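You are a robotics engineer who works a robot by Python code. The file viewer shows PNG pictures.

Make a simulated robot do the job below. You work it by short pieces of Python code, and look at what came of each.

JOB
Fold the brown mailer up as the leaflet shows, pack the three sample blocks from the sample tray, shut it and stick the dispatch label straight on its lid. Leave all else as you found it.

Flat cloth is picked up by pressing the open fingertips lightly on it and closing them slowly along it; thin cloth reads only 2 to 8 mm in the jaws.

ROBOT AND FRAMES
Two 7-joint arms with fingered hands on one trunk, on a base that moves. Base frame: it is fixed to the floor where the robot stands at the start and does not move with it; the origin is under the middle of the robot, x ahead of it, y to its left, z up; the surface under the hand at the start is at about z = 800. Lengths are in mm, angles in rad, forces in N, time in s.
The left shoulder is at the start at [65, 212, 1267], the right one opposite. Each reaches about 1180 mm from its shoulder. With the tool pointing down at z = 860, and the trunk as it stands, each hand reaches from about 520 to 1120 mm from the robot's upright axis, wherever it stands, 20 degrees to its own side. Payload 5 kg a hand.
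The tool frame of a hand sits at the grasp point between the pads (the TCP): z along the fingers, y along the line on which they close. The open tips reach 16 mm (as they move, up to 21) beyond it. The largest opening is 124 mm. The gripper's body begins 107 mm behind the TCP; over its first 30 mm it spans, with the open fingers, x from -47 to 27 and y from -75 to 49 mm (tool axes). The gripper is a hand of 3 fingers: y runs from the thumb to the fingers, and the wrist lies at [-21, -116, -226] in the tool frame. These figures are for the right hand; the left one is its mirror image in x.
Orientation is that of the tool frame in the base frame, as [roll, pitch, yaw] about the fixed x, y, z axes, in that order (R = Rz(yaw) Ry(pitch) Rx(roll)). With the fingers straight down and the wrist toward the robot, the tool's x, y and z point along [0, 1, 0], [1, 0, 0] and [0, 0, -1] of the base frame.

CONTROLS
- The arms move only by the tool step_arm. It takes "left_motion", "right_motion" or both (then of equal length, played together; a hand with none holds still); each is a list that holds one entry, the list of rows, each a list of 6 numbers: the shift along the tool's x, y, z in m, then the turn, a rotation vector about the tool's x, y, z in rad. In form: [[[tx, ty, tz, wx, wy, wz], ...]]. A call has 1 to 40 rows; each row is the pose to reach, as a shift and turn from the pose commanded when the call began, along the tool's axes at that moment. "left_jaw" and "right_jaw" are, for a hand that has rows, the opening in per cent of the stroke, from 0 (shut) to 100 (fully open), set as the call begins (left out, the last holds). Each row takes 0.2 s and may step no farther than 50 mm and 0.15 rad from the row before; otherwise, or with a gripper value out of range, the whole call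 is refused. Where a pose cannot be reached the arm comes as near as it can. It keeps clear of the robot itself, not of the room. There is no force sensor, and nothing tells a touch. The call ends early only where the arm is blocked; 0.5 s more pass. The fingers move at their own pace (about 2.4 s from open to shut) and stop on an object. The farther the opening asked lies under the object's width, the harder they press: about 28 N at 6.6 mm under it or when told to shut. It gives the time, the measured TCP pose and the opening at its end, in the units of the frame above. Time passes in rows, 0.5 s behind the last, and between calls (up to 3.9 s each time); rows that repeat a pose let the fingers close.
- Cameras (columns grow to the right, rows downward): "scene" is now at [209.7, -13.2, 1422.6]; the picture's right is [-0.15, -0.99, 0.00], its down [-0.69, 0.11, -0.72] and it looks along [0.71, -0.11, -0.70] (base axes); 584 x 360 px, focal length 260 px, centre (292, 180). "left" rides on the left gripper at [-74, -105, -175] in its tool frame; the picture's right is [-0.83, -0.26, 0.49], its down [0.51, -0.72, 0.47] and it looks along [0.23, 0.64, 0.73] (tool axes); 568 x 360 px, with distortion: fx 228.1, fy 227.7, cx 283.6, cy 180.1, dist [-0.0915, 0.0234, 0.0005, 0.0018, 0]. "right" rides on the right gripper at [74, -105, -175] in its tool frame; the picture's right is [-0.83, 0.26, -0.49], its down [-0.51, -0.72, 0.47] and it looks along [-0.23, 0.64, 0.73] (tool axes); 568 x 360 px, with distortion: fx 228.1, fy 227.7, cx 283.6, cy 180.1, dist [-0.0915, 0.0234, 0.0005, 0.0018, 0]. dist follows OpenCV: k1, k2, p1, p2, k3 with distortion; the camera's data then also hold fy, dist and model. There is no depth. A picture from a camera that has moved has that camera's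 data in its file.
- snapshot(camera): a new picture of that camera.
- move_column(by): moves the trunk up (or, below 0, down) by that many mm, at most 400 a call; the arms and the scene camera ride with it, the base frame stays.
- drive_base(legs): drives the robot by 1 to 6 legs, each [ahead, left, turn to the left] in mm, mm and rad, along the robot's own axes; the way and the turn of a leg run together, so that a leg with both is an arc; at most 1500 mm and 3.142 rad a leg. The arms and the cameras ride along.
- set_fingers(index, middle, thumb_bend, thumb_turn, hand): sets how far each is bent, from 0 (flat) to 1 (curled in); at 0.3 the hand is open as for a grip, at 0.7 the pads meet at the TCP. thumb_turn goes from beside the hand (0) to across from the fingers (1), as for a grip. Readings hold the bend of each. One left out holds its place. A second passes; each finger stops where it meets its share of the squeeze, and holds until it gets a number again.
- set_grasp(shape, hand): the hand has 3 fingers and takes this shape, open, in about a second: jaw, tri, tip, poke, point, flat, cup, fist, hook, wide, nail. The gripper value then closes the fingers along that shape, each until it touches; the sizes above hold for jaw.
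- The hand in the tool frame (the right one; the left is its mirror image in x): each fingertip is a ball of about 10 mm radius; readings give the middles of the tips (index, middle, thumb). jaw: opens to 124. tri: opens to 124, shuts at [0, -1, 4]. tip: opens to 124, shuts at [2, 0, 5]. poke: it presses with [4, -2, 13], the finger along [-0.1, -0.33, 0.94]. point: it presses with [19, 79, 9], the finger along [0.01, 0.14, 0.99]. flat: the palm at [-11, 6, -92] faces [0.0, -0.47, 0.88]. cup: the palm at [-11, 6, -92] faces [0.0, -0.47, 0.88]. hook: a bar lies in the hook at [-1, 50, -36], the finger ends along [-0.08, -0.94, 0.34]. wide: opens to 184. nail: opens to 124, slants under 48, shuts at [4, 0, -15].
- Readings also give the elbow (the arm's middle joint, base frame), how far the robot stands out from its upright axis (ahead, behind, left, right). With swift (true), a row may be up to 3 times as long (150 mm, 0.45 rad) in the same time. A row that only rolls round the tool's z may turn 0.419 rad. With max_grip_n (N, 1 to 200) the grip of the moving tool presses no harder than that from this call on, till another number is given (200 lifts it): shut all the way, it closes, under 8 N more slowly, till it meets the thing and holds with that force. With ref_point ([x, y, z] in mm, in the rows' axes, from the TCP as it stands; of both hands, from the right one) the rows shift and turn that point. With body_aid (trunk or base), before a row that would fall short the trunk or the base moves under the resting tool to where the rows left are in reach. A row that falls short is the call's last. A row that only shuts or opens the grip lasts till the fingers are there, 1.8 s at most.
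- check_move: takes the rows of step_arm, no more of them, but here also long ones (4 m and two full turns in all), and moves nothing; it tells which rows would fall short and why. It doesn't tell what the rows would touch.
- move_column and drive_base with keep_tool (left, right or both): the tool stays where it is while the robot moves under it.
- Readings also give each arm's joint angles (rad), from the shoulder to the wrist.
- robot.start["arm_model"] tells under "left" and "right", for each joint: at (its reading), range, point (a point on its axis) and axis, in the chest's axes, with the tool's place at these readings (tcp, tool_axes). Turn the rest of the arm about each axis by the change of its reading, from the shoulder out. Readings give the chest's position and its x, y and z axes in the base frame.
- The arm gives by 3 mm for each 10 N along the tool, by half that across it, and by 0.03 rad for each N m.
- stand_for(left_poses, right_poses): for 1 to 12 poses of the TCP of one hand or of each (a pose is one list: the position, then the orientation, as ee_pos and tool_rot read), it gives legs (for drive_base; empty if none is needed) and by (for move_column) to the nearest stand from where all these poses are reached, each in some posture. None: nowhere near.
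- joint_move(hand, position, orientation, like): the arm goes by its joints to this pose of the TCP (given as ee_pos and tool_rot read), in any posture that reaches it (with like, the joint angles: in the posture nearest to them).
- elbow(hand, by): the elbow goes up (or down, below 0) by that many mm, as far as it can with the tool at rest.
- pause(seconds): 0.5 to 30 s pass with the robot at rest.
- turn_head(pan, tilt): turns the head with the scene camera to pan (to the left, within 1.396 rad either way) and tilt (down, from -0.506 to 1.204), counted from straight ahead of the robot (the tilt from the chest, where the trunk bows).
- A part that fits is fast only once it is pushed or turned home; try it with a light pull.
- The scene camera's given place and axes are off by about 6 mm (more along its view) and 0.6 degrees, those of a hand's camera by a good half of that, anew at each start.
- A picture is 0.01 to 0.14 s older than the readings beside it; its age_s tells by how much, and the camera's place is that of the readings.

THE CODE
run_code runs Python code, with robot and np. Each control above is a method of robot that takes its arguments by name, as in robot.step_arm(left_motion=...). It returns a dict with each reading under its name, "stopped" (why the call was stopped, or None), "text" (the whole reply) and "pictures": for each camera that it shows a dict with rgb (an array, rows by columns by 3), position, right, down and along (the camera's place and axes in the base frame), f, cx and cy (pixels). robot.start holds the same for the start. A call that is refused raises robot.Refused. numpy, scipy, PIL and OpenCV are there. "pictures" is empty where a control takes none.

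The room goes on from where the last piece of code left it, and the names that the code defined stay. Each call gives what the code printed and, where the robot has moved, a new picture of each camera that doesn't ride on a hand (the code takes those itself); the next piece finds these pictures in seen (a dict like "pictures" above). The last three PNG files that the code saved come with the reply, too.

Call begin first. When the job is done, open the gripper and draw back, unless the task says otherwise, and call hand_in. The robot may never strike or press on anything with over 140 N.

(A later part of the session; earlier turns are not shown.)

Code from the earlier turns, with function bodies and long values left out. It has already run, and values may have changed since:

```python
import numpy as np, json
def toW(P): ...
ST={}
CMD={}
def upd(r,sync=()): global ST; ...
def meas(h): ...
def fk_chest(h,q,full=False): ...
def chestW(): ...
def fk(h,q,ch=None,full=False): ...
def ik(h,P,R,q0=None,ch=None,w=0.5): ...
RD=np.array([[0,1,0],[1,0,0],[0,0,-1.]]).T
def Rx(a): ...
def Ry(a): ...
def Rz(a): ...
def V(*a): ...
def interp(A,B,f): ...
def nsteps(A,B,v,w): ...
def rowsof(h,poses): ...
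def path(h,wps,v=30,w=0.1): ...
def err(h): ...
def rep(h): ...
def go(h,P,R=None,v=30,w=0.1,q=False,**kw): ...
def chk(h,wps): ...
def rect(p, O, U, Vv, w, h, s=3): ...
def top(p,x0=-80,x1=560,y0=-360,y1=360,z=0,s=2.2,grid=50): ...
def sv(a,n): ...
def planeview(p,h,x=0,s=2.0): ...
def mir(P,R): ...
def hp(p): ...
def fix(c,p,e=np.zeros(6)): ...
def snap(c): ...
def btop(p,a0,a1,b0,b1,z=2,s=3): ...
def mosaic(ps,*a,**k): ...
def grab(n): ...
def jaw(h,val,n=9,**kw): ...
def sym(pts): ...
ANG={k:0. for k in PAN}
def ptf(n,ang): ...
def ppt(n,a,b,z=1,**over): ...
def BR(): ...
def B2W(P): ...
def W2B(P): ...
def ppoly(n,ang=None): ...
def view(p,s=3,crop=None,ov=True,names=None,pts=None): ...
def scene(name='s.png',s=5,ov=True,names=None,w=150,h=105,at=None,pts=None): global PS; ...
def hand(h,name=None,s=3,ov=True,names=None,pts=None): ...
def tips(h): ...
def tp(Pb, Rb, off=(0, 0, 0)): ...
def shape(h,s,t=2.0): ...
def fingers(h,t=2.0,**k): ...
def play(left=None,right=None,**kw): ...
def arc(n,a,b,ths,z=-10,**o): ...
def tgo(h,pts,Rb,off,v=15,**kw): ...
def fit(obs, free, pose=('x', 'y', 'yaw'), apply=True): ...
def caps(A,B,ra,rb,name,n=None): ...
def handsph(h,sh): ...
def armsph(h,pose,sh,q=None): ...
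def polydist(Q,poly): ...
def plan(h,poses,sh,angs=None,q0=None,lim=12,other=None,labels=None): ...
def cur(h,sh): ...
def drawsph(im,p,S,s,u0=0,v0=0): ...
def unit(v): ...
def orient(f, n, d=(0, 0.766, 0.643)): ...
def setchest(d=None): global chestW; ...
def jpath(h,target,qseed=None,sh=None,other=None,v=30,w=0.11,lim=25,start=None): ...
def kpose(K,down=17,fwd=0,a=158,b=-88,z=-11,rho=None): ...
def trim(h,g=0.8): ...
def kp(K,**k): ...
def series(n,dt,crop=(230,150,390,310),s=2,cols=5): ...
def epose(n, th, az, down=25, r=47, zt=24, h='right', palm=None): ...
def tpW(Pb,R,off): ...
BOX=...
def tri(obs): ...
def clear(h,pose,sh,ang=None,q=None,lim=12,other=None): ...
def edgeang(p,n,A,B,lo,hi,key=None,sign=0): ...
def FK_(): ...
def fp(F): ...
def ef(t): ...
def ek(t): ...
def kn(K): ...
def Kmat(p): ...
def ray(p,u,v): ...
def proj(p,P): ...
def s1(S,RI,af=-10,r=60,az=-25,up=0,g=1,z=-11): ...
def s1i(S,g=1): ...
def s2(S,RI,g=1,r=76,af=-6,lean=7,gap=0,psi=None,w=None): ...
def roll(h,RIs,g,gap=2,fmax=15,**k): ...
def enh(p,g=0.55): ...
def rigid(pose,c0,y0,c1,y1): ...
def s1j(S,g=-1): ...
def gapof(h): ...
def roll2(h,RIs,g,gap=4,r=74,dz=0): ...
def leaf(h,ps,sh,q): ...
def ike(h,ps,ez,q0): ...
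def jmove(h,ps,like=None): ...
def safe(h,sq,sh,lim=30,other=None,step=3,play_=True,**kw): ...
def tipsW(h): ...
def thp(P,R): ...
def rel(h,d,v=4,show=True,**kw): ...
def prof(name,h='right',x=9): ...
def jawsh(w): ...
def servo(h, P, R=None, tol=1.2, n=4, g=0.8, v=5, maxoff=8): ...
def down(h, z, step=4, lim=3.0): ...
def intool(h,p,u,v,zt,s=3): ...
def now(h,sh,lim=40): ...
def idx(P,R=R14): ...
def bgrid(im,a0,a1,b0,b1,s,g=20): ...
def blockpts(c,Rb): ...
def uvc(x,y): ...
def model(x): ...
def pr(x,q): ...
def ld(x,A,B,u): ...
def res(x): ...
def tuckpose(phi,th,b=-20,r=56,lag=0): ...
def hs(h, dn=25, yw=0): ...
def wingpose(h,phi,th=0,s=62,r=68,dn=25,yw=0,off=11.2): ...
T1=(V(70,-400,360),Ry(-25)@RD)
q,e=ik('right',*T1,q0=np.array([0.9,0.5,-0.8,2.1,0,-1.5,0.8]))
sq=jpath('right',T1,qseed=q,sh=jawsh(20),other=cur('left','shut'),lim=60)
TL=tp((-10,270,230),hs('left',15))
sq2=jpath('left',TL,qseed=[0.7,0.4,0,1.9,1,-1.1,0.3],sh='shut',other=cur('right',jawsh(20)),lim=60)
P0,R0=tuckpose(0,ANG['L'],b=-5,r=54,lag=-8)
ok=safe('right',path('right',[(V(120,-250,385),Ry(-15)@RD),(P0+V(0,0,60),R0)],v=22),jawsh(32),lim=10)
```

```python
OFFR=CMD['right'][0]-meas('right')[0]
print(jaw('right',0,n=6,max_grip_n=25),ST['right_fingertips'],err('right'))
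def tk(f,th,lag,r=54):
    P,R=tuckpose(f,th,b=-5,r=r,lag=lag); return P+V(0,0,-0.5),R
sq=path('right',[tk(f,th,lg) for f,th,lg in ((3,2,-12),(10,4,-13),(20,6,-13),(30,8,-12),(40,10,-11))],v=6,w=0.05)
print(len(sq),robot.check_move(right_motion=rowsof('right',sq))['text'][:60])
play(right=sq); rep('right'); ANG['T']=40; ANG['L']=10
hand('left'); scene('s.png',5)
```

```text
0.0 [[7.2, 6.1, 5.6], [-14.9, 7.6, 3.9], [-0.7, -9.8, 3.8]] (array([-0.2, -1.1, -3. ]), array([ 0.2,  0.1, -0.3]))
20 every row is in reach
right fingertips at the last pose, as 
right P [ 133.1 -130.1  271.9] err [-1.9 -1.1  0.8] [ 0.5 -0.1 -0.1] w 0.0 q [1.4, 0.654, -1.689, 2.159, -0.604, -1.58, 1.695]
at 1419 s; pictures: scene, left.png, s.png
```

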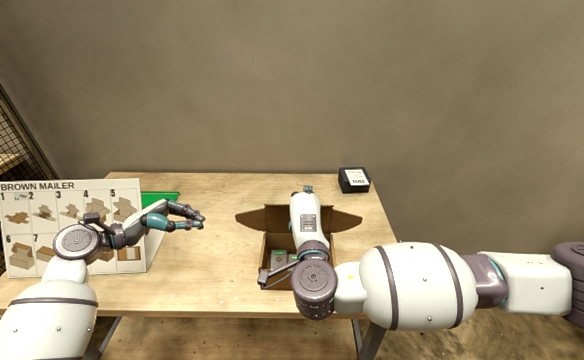

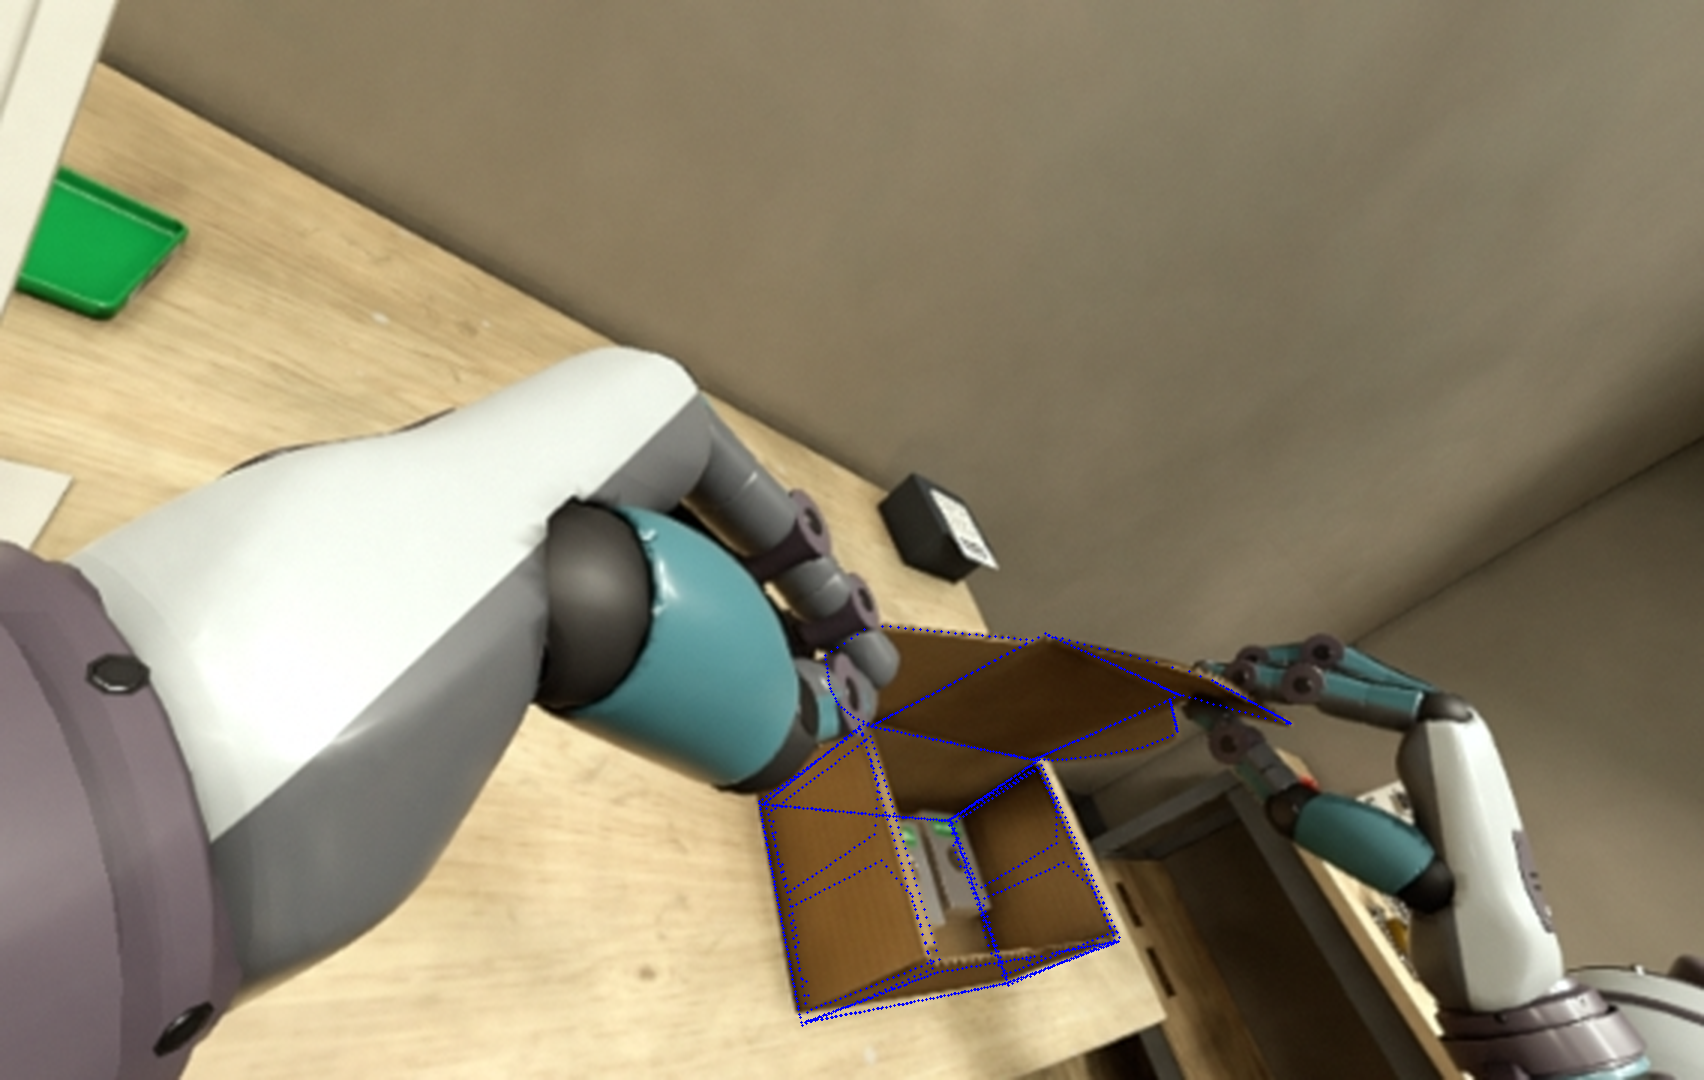

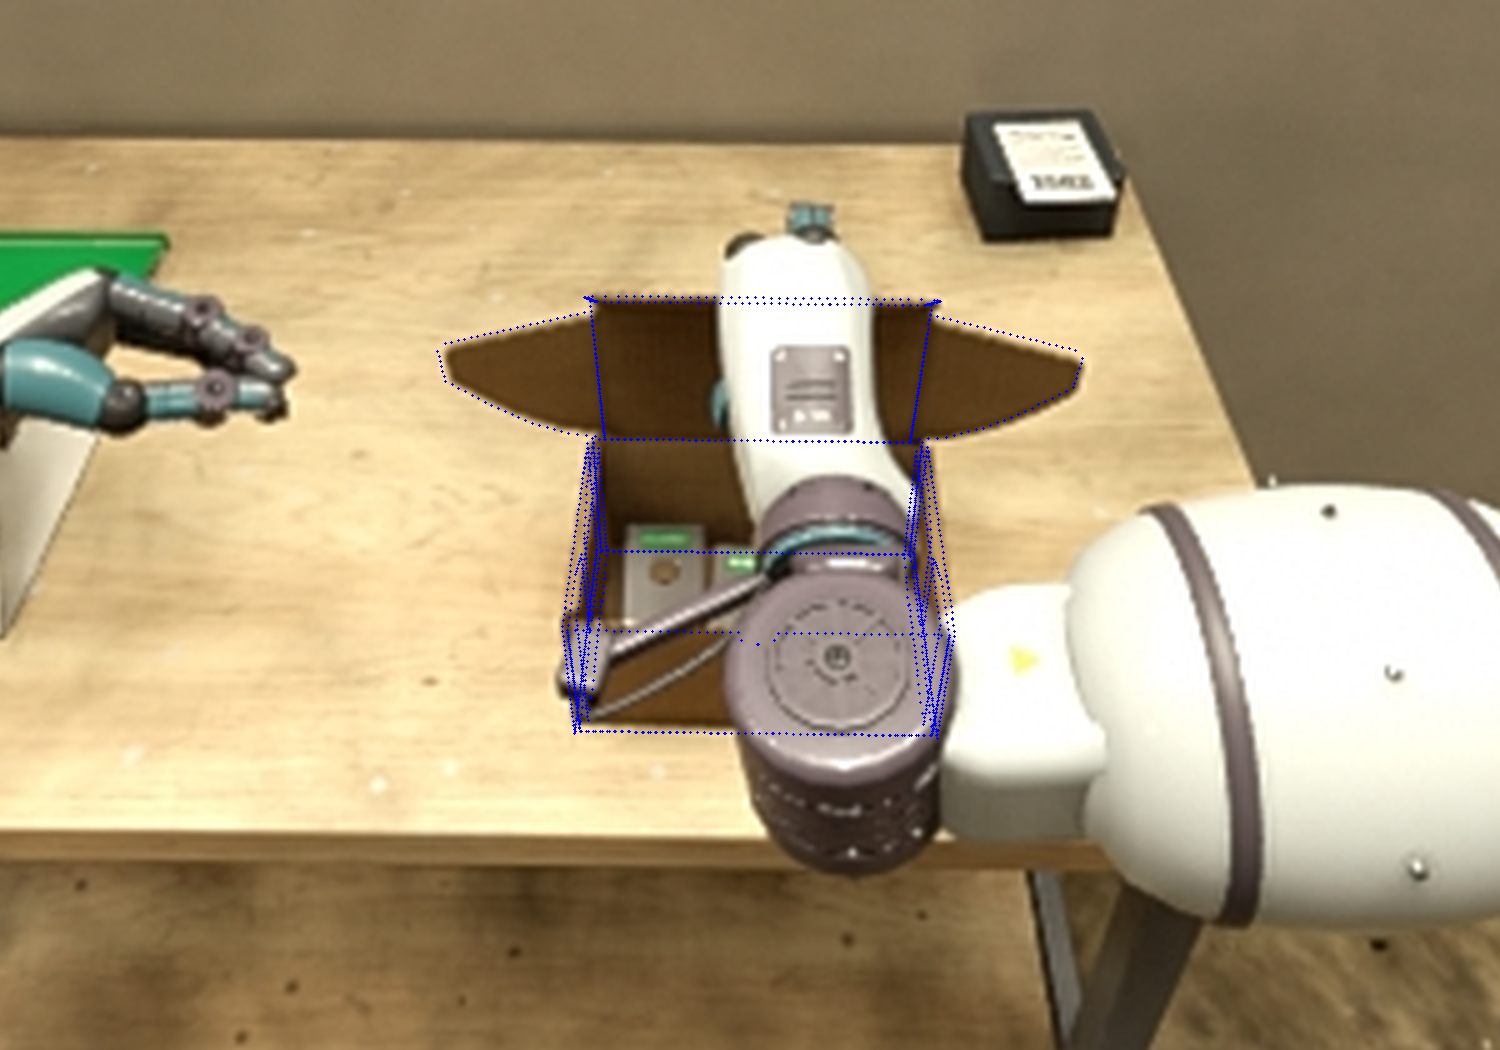

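```python
BOX['c']=BOX['c']+V(3,-1,0)
K_=((50,14,-8),(60,15,-4),(70,15,0),(80,15,4),(88,14,8),(95,13,11))
plan('right',[tk(*k) for k in K_],'shut',angs=[dict(T=k[0],L=k[1]) for k in K_],lim=40,other=cur('left','shut'))
sq=path('right',[tk(*k) for k in K_[:3]],v=6,w=0.05)
print(len(sq),robot.check_move(right_motion=rowsof('right',sq))['text'][:60])
play(right=sq); rep('right'); ANG['T']=70; ANG['L']=15; print(toW(ST['right_elbow']).round())
hand('left')
```

```text
0 e0 [ 1.4  0.6 -1.8  2.1 -0.9 -1.6  1.8] el [-161. -579.  341.] T/idx3:-1 T/mid3:-1 T/th3:-1
1 e0 [ 1.3  0.6 -1.8  2.  -1.  -1.7  1.8] el [-163. -571.  327.] T/idx3:-1 T/mid3:-1 T/th3:-1
2 e0 [ 1.3  0.6 -1.9  2.  -1.2 -1.7  1.9] el [-164. -562.  317.] T/idx3:-1 T/mid3:-1 T/th3:-1
3 e0 [ 1.3  0.6 -1.9  1.9 -1.3 -1.8  1.9] el [-163. -551.  306.] T/idx3:-2 T/mid3:-2 T/th3:0
4 e0 [ 1.3  0.6 -1.9  1.8 -1.3 -1.8  1.9] el [-162. -544.  301.] T/idx3:-2 T/mid3:-2 T/th3:0
5 e0 [ 1.3  0.5 -1.9  1.8 -1.4 -1.8  2. ] el [-161. -536.  296.] T/idx3:-2 T/mid3:-2 T/th3:-1
10 every row is in reach
right fingertips at the last pose, as 
right P [ 111.  -130.6  239.3] err [-1.5 -0.6  0.6] [ 0.3 -0.1  0.4] w 0.0 q [1.299, 0.6, -1.841, 1.965, -1.175, -1.7, 1.864]
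[-166. -566.  311.]
at 1421 s; pictures: scene, left.png
```

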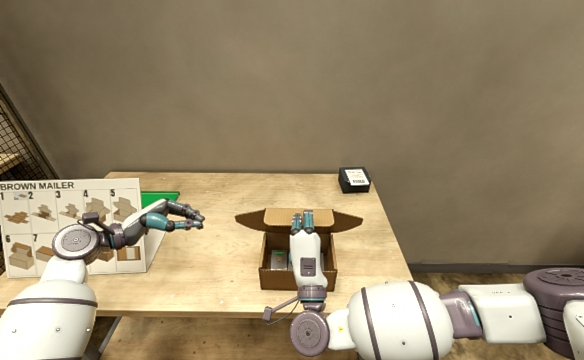

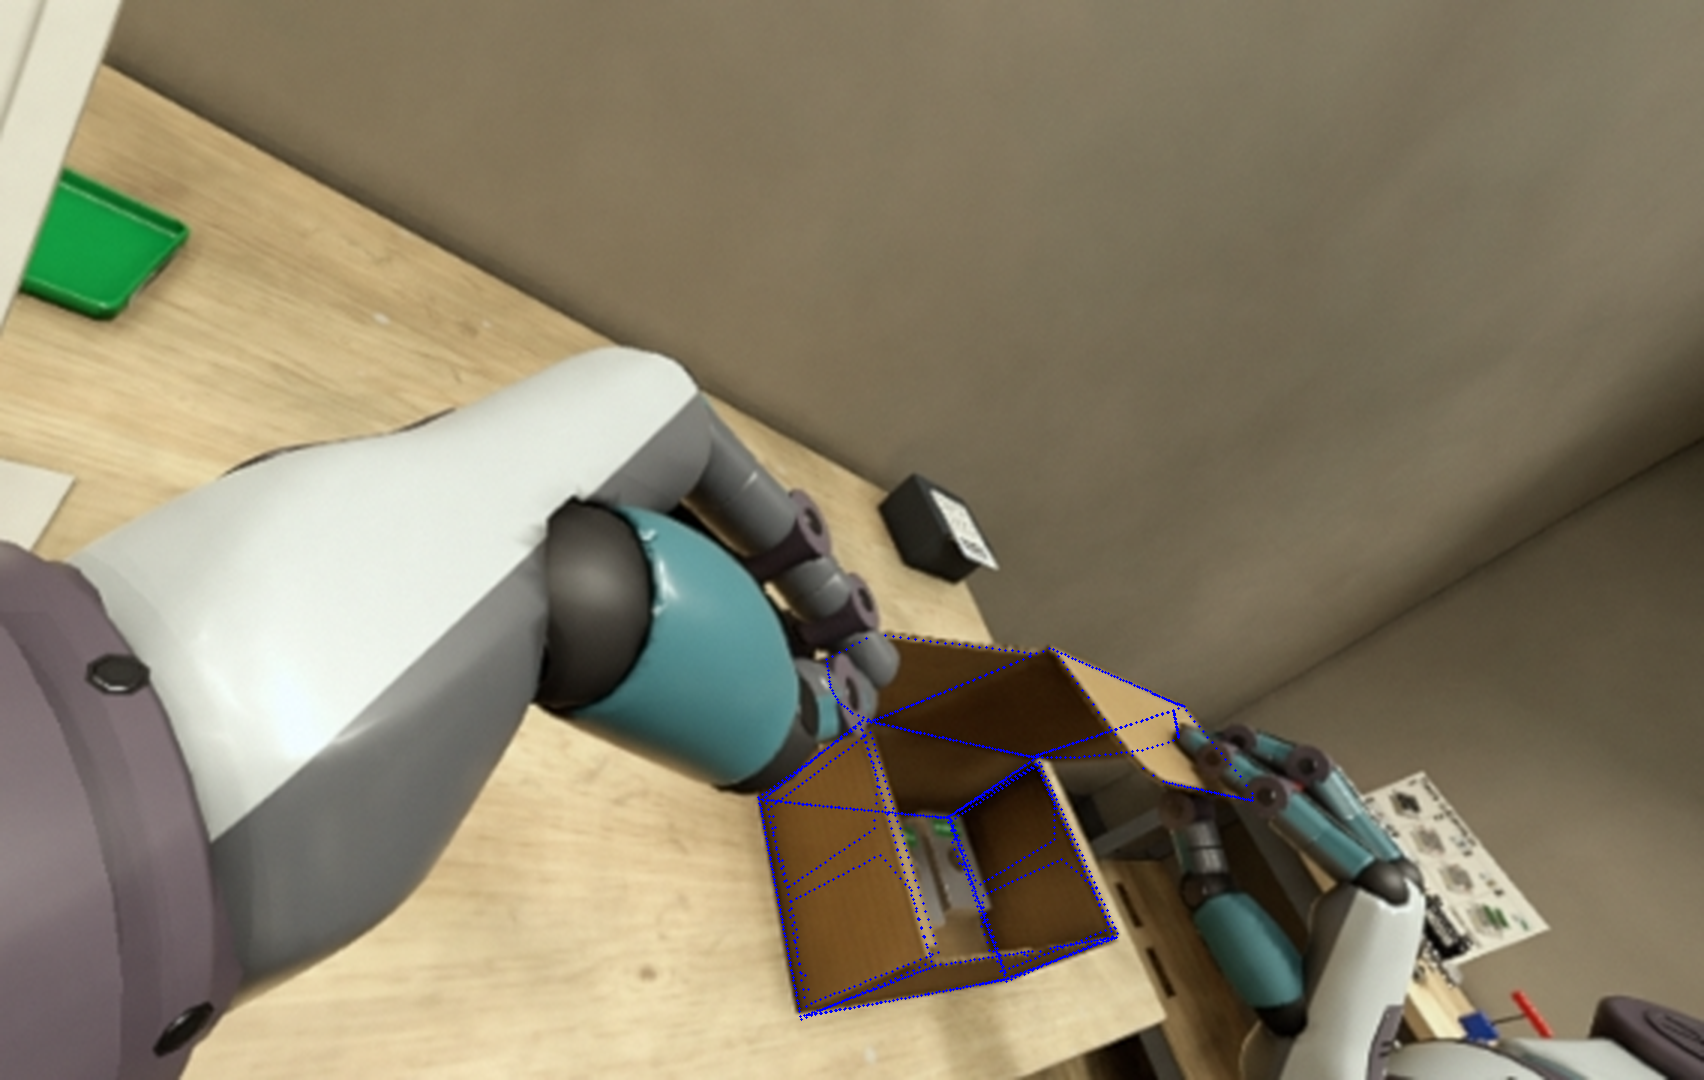

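```python
sq=path('right',[tk(*k) for k in K_[3:]],v=5,w=0.04)
print(len(sq),robot.check_move(right_motion=rowsof('right',sq))['text'][:60])
play(right=sq); rep('right'); ANG['T']=95; ANG['L']=13; now('right','shut',45)
hand('left','l1.png')
play(right=path('right',[tk(85,9,5),tk(72,4,0),tk(61,1,-3)],v=6,w=0.05)); ANG['T']=60; ANG['L']=1
jaw('right',24,n=4,max_grip_n=200)
P,R=CMD['right']; go('right',P-R[:,2]*70,R,v=12)
hand('left'); scene('s.png',5)
```

```text
7 every row is in reach
right fingertips at the last pose, as 
right P [ 115.8 -130.8  218.4] err [-2.6 -0.8  1. ] [ 0.1 -0.3  0.2] w 0.0 q [1.194, 0.553, -1.792, 1.766, -1.433, -1.723, 1.957]
right [ 116. -131.  218.] el [-179. -544.  273.] T/th3:-2 T/idx3:0 T/mid3:0 L/idx3:43 L/mid3:43 L/th3:44
right P [  87.6 -129.9  294. ] err [-2.   0.1 -1.5] [ 0.   0.2 -0. ] w 29.0 q [1.3, 0.672, -1.621, 2.258, -0.74, -1.62, 1.587]
at 1430 s; pictures: scene, l1.png, left.png, s.png
```

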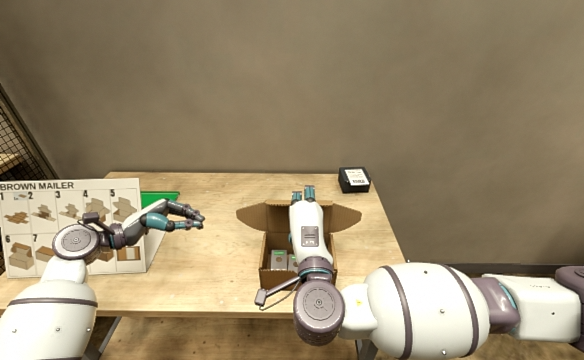

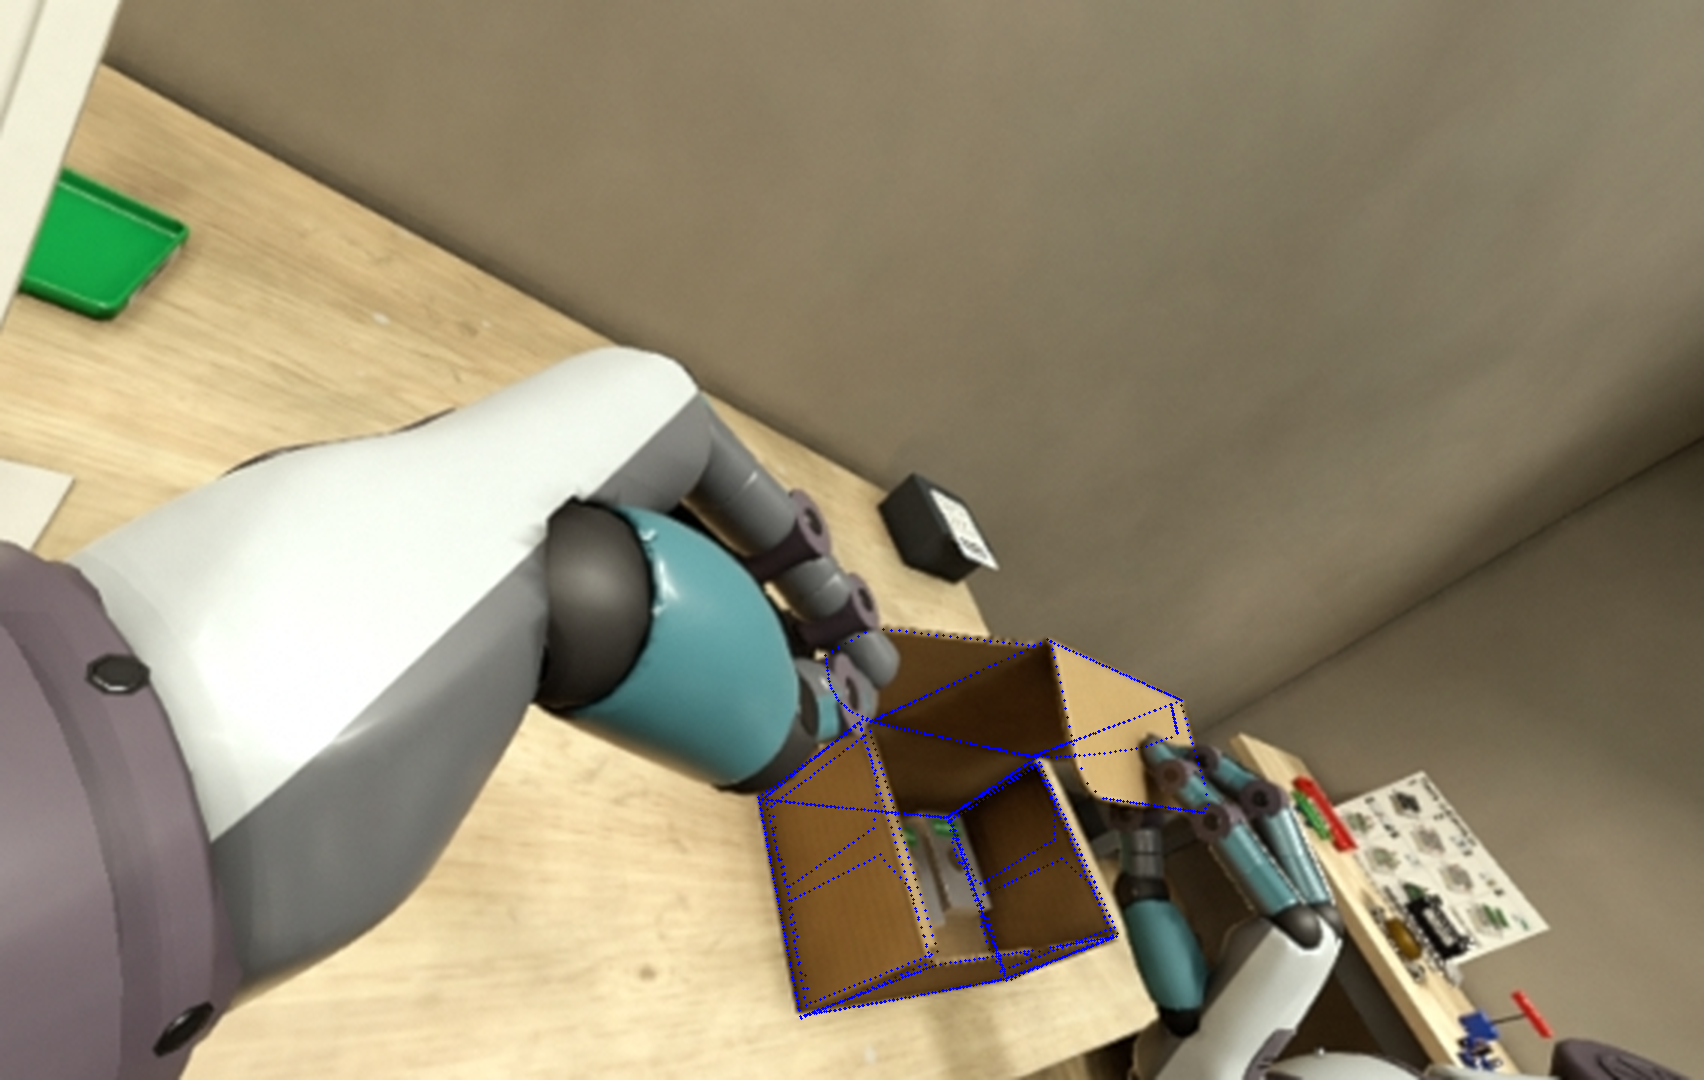

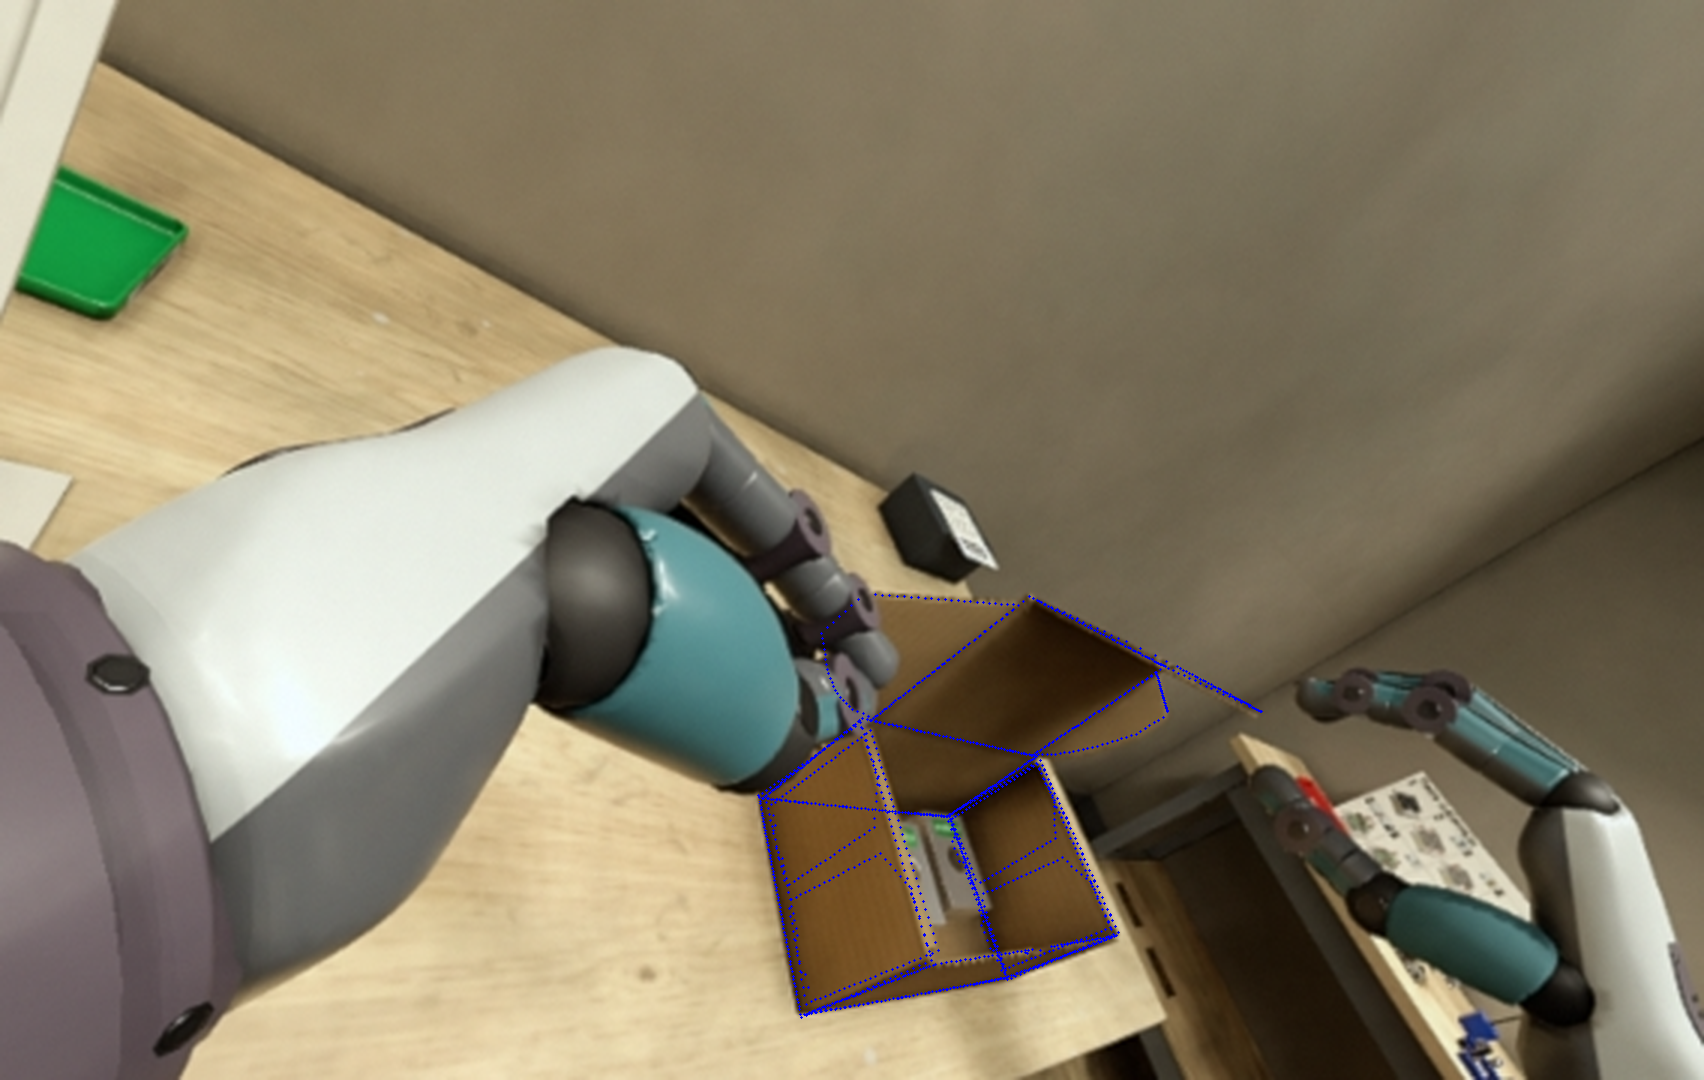

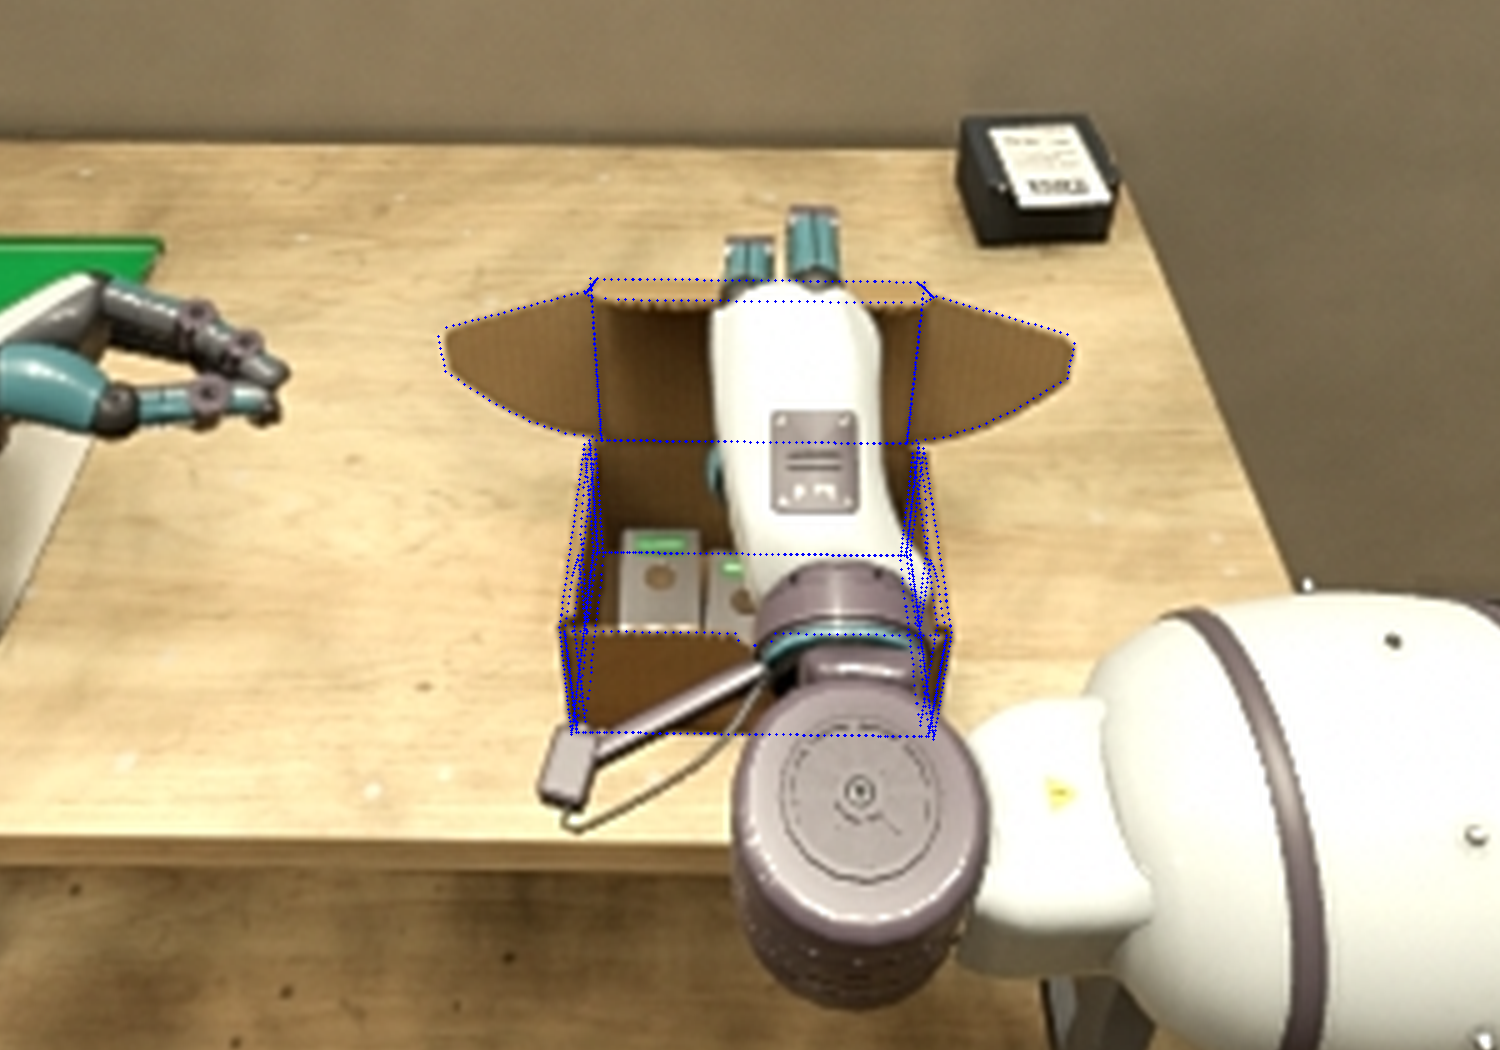

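```python
ANG['T']=63
IXR=V(8.4,39,4.6); IXL=V(-8.4,39,4.6)
def wingpose(h,phi,th=0,s=70,r=68,dn=22,yw=0,off=11.2):
    sg=-1 if h=='right' else 1; n='Wr' if h=='right' else 'Wl'
    return tp(ppt(n,170+s,sg*(97.5+r),1-off,**{'L':th,n:phi}),hs(h,dn,yw),IXR if h=='right' else IXL)
def holdF(b,z=84,pitch=3): return tp(ppt('F',-(66.5+z),b,1),Ry(-pitch)@RD,(0,0,3))
plan('right',[holdF(-40,160),holdF(-40)],jawsh(30),lim=25)
q,_=ik('right',*holdF(-40)); oth=armsph('right',holdF(-40),'shut',q)
ph=[-15,0,25,50,75,100]
plan('left',[wingpose('left',f) for f in ph],jawsh(60),angs=[{'Wl':max(f,0)} for f in ph],lim=20,labels=ph,other=oth)
```

```text
0 e0 [ 1.3  0.7 -1.3  2.2  0.5 -1.5  1.4] el [-180. -615.  349.] 
1 e0 [ 1.2  0.7 -1.4  2.1  0.4 -1.4  1.4] el [-195. -612.  319.] F/idx3:14 F/mid3:14 F/th3:14
-15 e0 [ 0.6  0.4 -0.   1.6  1.3 -1.   0.4] el [-355.  264.  118.] Wl/idx3:19
0 e0 [ 0.5  0.4 -0.   1.7  1.3 -1.1  0.4] el [-371.  270.  115.] Wl/idx3:2 Wl/mid3:3
25 e0 [ 0.5  0.4  0.   1.7  1.3 -1.1  0.4] el [-398.  274.  108.] Wl/idx3:2 Wl/mid3:7
50 e0 [ 0.4  0.4  0.   1.8  1.3 -1.   0.4] el [-422.  272.  101.] Wl/idx3:1 Wl/mid3:9
75 e0 [ 0.4  0.4 -0.   1.9  1.3 -1.   0.5] el [-436.  263.   95.] Wl/idx3:1 Wl/mid3:9
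100 e0 [ 0.4  0.3 -0.   1.9  1.2 -1.   0.5] el [-438.  248.   89.] Wl/idx3:0 Wl/mid3:8
at 1430 s; pictures: none, as the robot has not moved
```

```python
ok=safe('right',path('right',[(V(40,-165,250),Ry(-35)@RD),holdF(-40,150)],v=15,w=0.08),jawsh(30),lim=12)
P,R=holdF(-40,84); P=P+V(1.5,0,0)
if ok:
    servo('right',P+V(0,0,40),R); print(down('right',P[2],step=8,lim=4)); servo('right',P,R); print(tips('right').round(1))
jaw('left',48,n=6); print(ST['left_fingertips'])
Pw,Rw=wingpose('left',-14)
ok=safe('left',path('left',[(Pw+V(-10,75,10),Rw),(Pw,Rw)],v=14),jawsh(60),lim=8,other=cur('right',jawsh(30)))
hand('left'); scene('s.png',5)
```

```text
right P [  54.6 -166.7  151.7] err [ 1.2 -1.7 -2.2] [-0.1  0.4 -0. ] w 29.0 q [1.316, 0.73, -1.372, 2.173, 0.471, -1.522, 1.384]
elbow [-184. -617.  352.]
right servo e [ 0.9  0.3 -0.5] off [0.3 3.2 1.9]
True
right servo e [-0.2  0.1  0.8] off [0.9 1.9 1.9]
[[-42.6 -30.7  85.2]
 [-42.7 -55.8  84.9]
 [-93.4 -40.3  85.1]]
[[-7.9, 39.0, 4.1], [14.8, 39.8, 5.2], [0.4, -40.1, 3.1]]
left P [187.8  41.5 165.1] err [-0.5 -1.7 -1.8] [0.  0.1 0.2] w 55.6 q [0.571, 0.368, -0.044, 1.623, 1.349, -1.031, 0.379]
elbow [-358.  268.  122.]
at 1445 s; pictures: scene, left.png, s.png
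```

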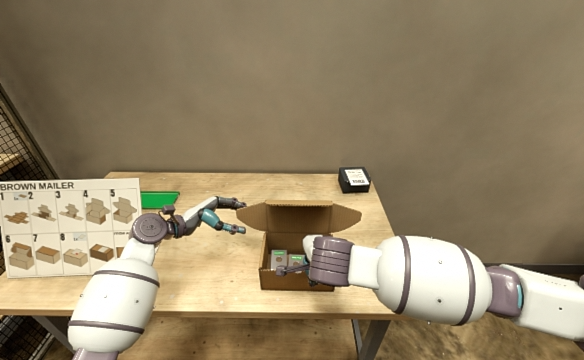

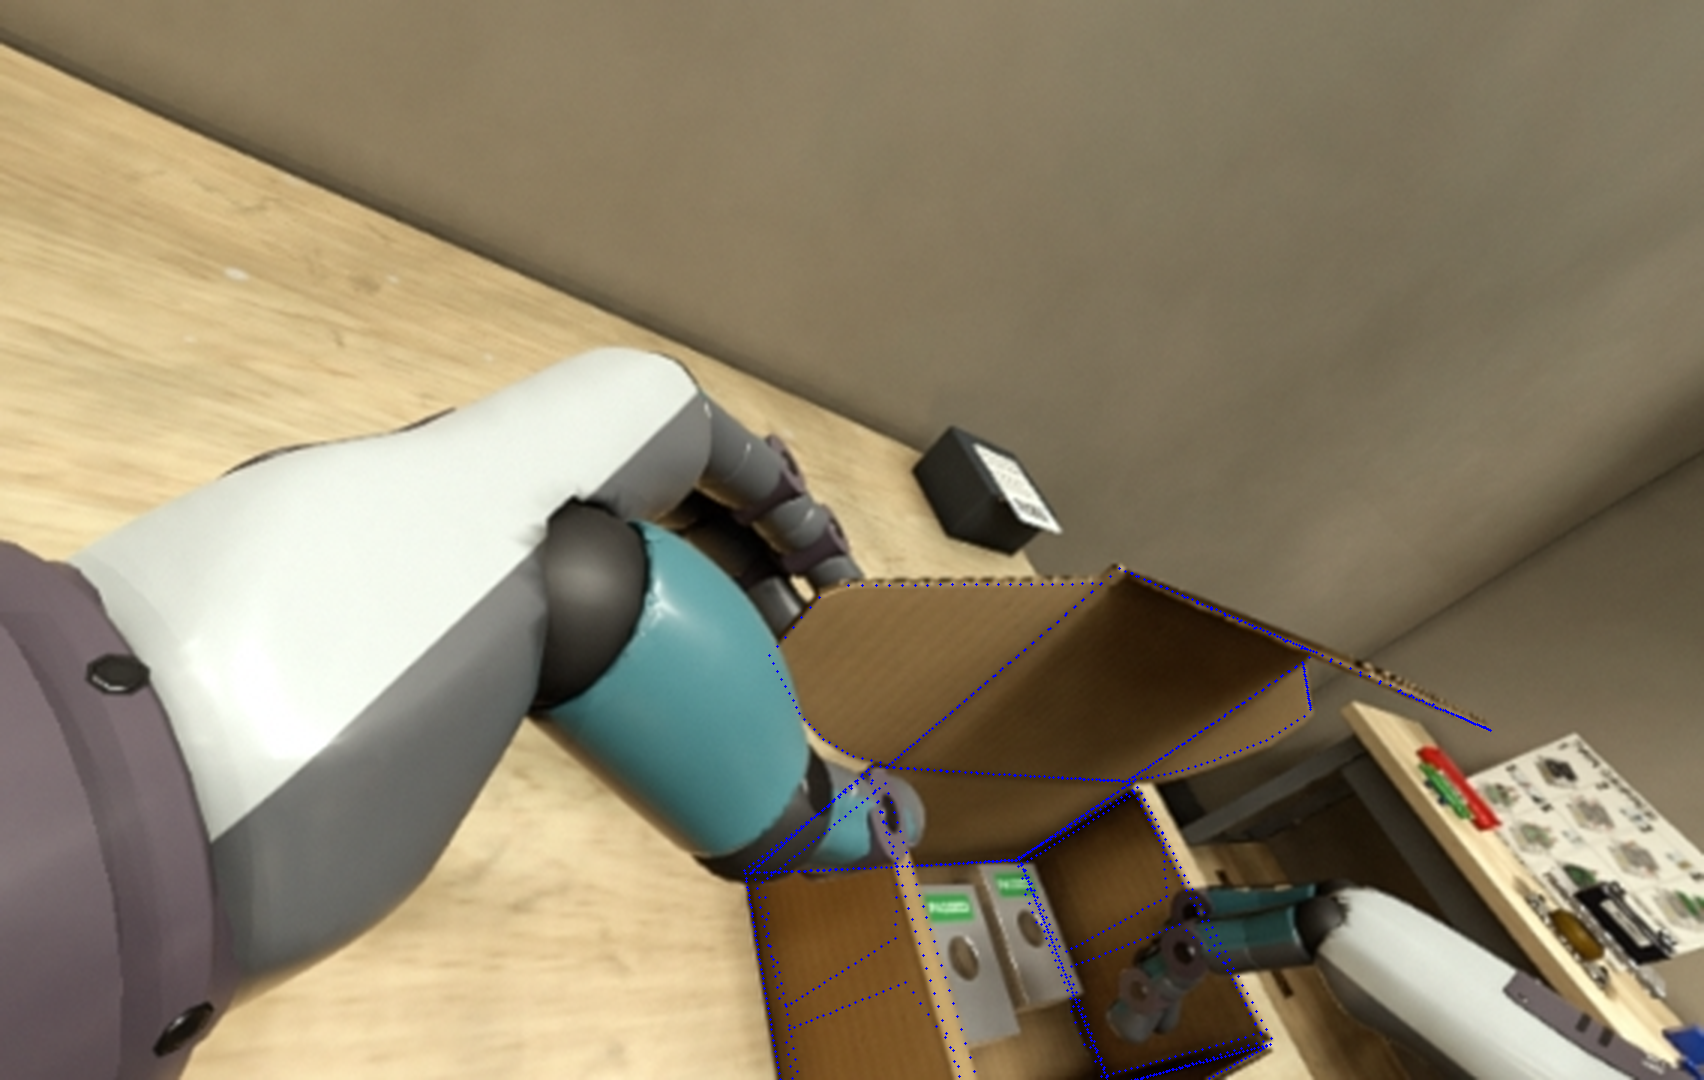

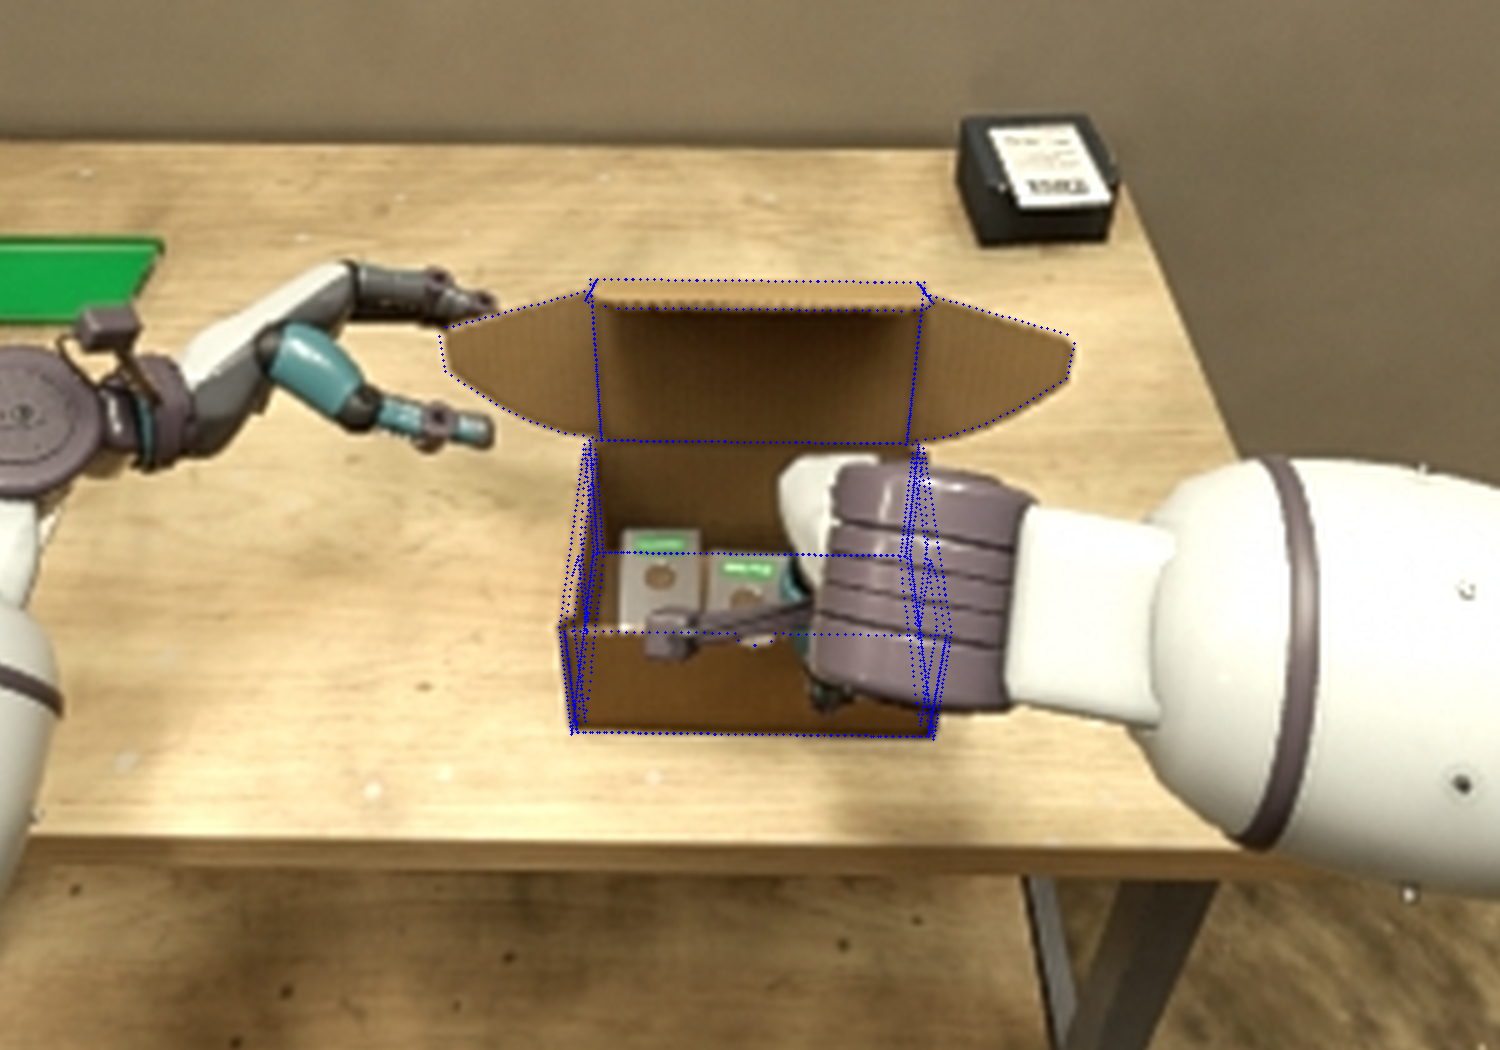

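```python
print(jaw('right',0,n=5,max_grip_n=22),err('right')); rel('right',(0,0,-2),2,show=False)
WK=[(0,1),(12,4),(24,8),(36,11),(50,10),(65,7),(80,3),(92,1),(98,0)]
def wk(h,f,th): return wingpose(h,f,th,r=72-0.15*f)
play(left=path('left',[wk('left',*k) for k in WK[:5]],v=5)); print(tips('left').round(1),err('left'))
ANG['Wl']=50;ANG['L']=10
hand('left'); scene('s.png',5)
```

```text
0.7 (array([-0.3, -2.1, -1.9]), array([ 0. ,  0.1, -0. ]))
[[ 19.4 145.  168.4]
 [ 20.8 154.4 146.1]
 [-59.  150.5 160.3]] (array([-0.8, -1.5, -0.7]), array([0.1, 0.1, 0.3]))
at 1452 s; pictures: scene, left.png, s.png
```

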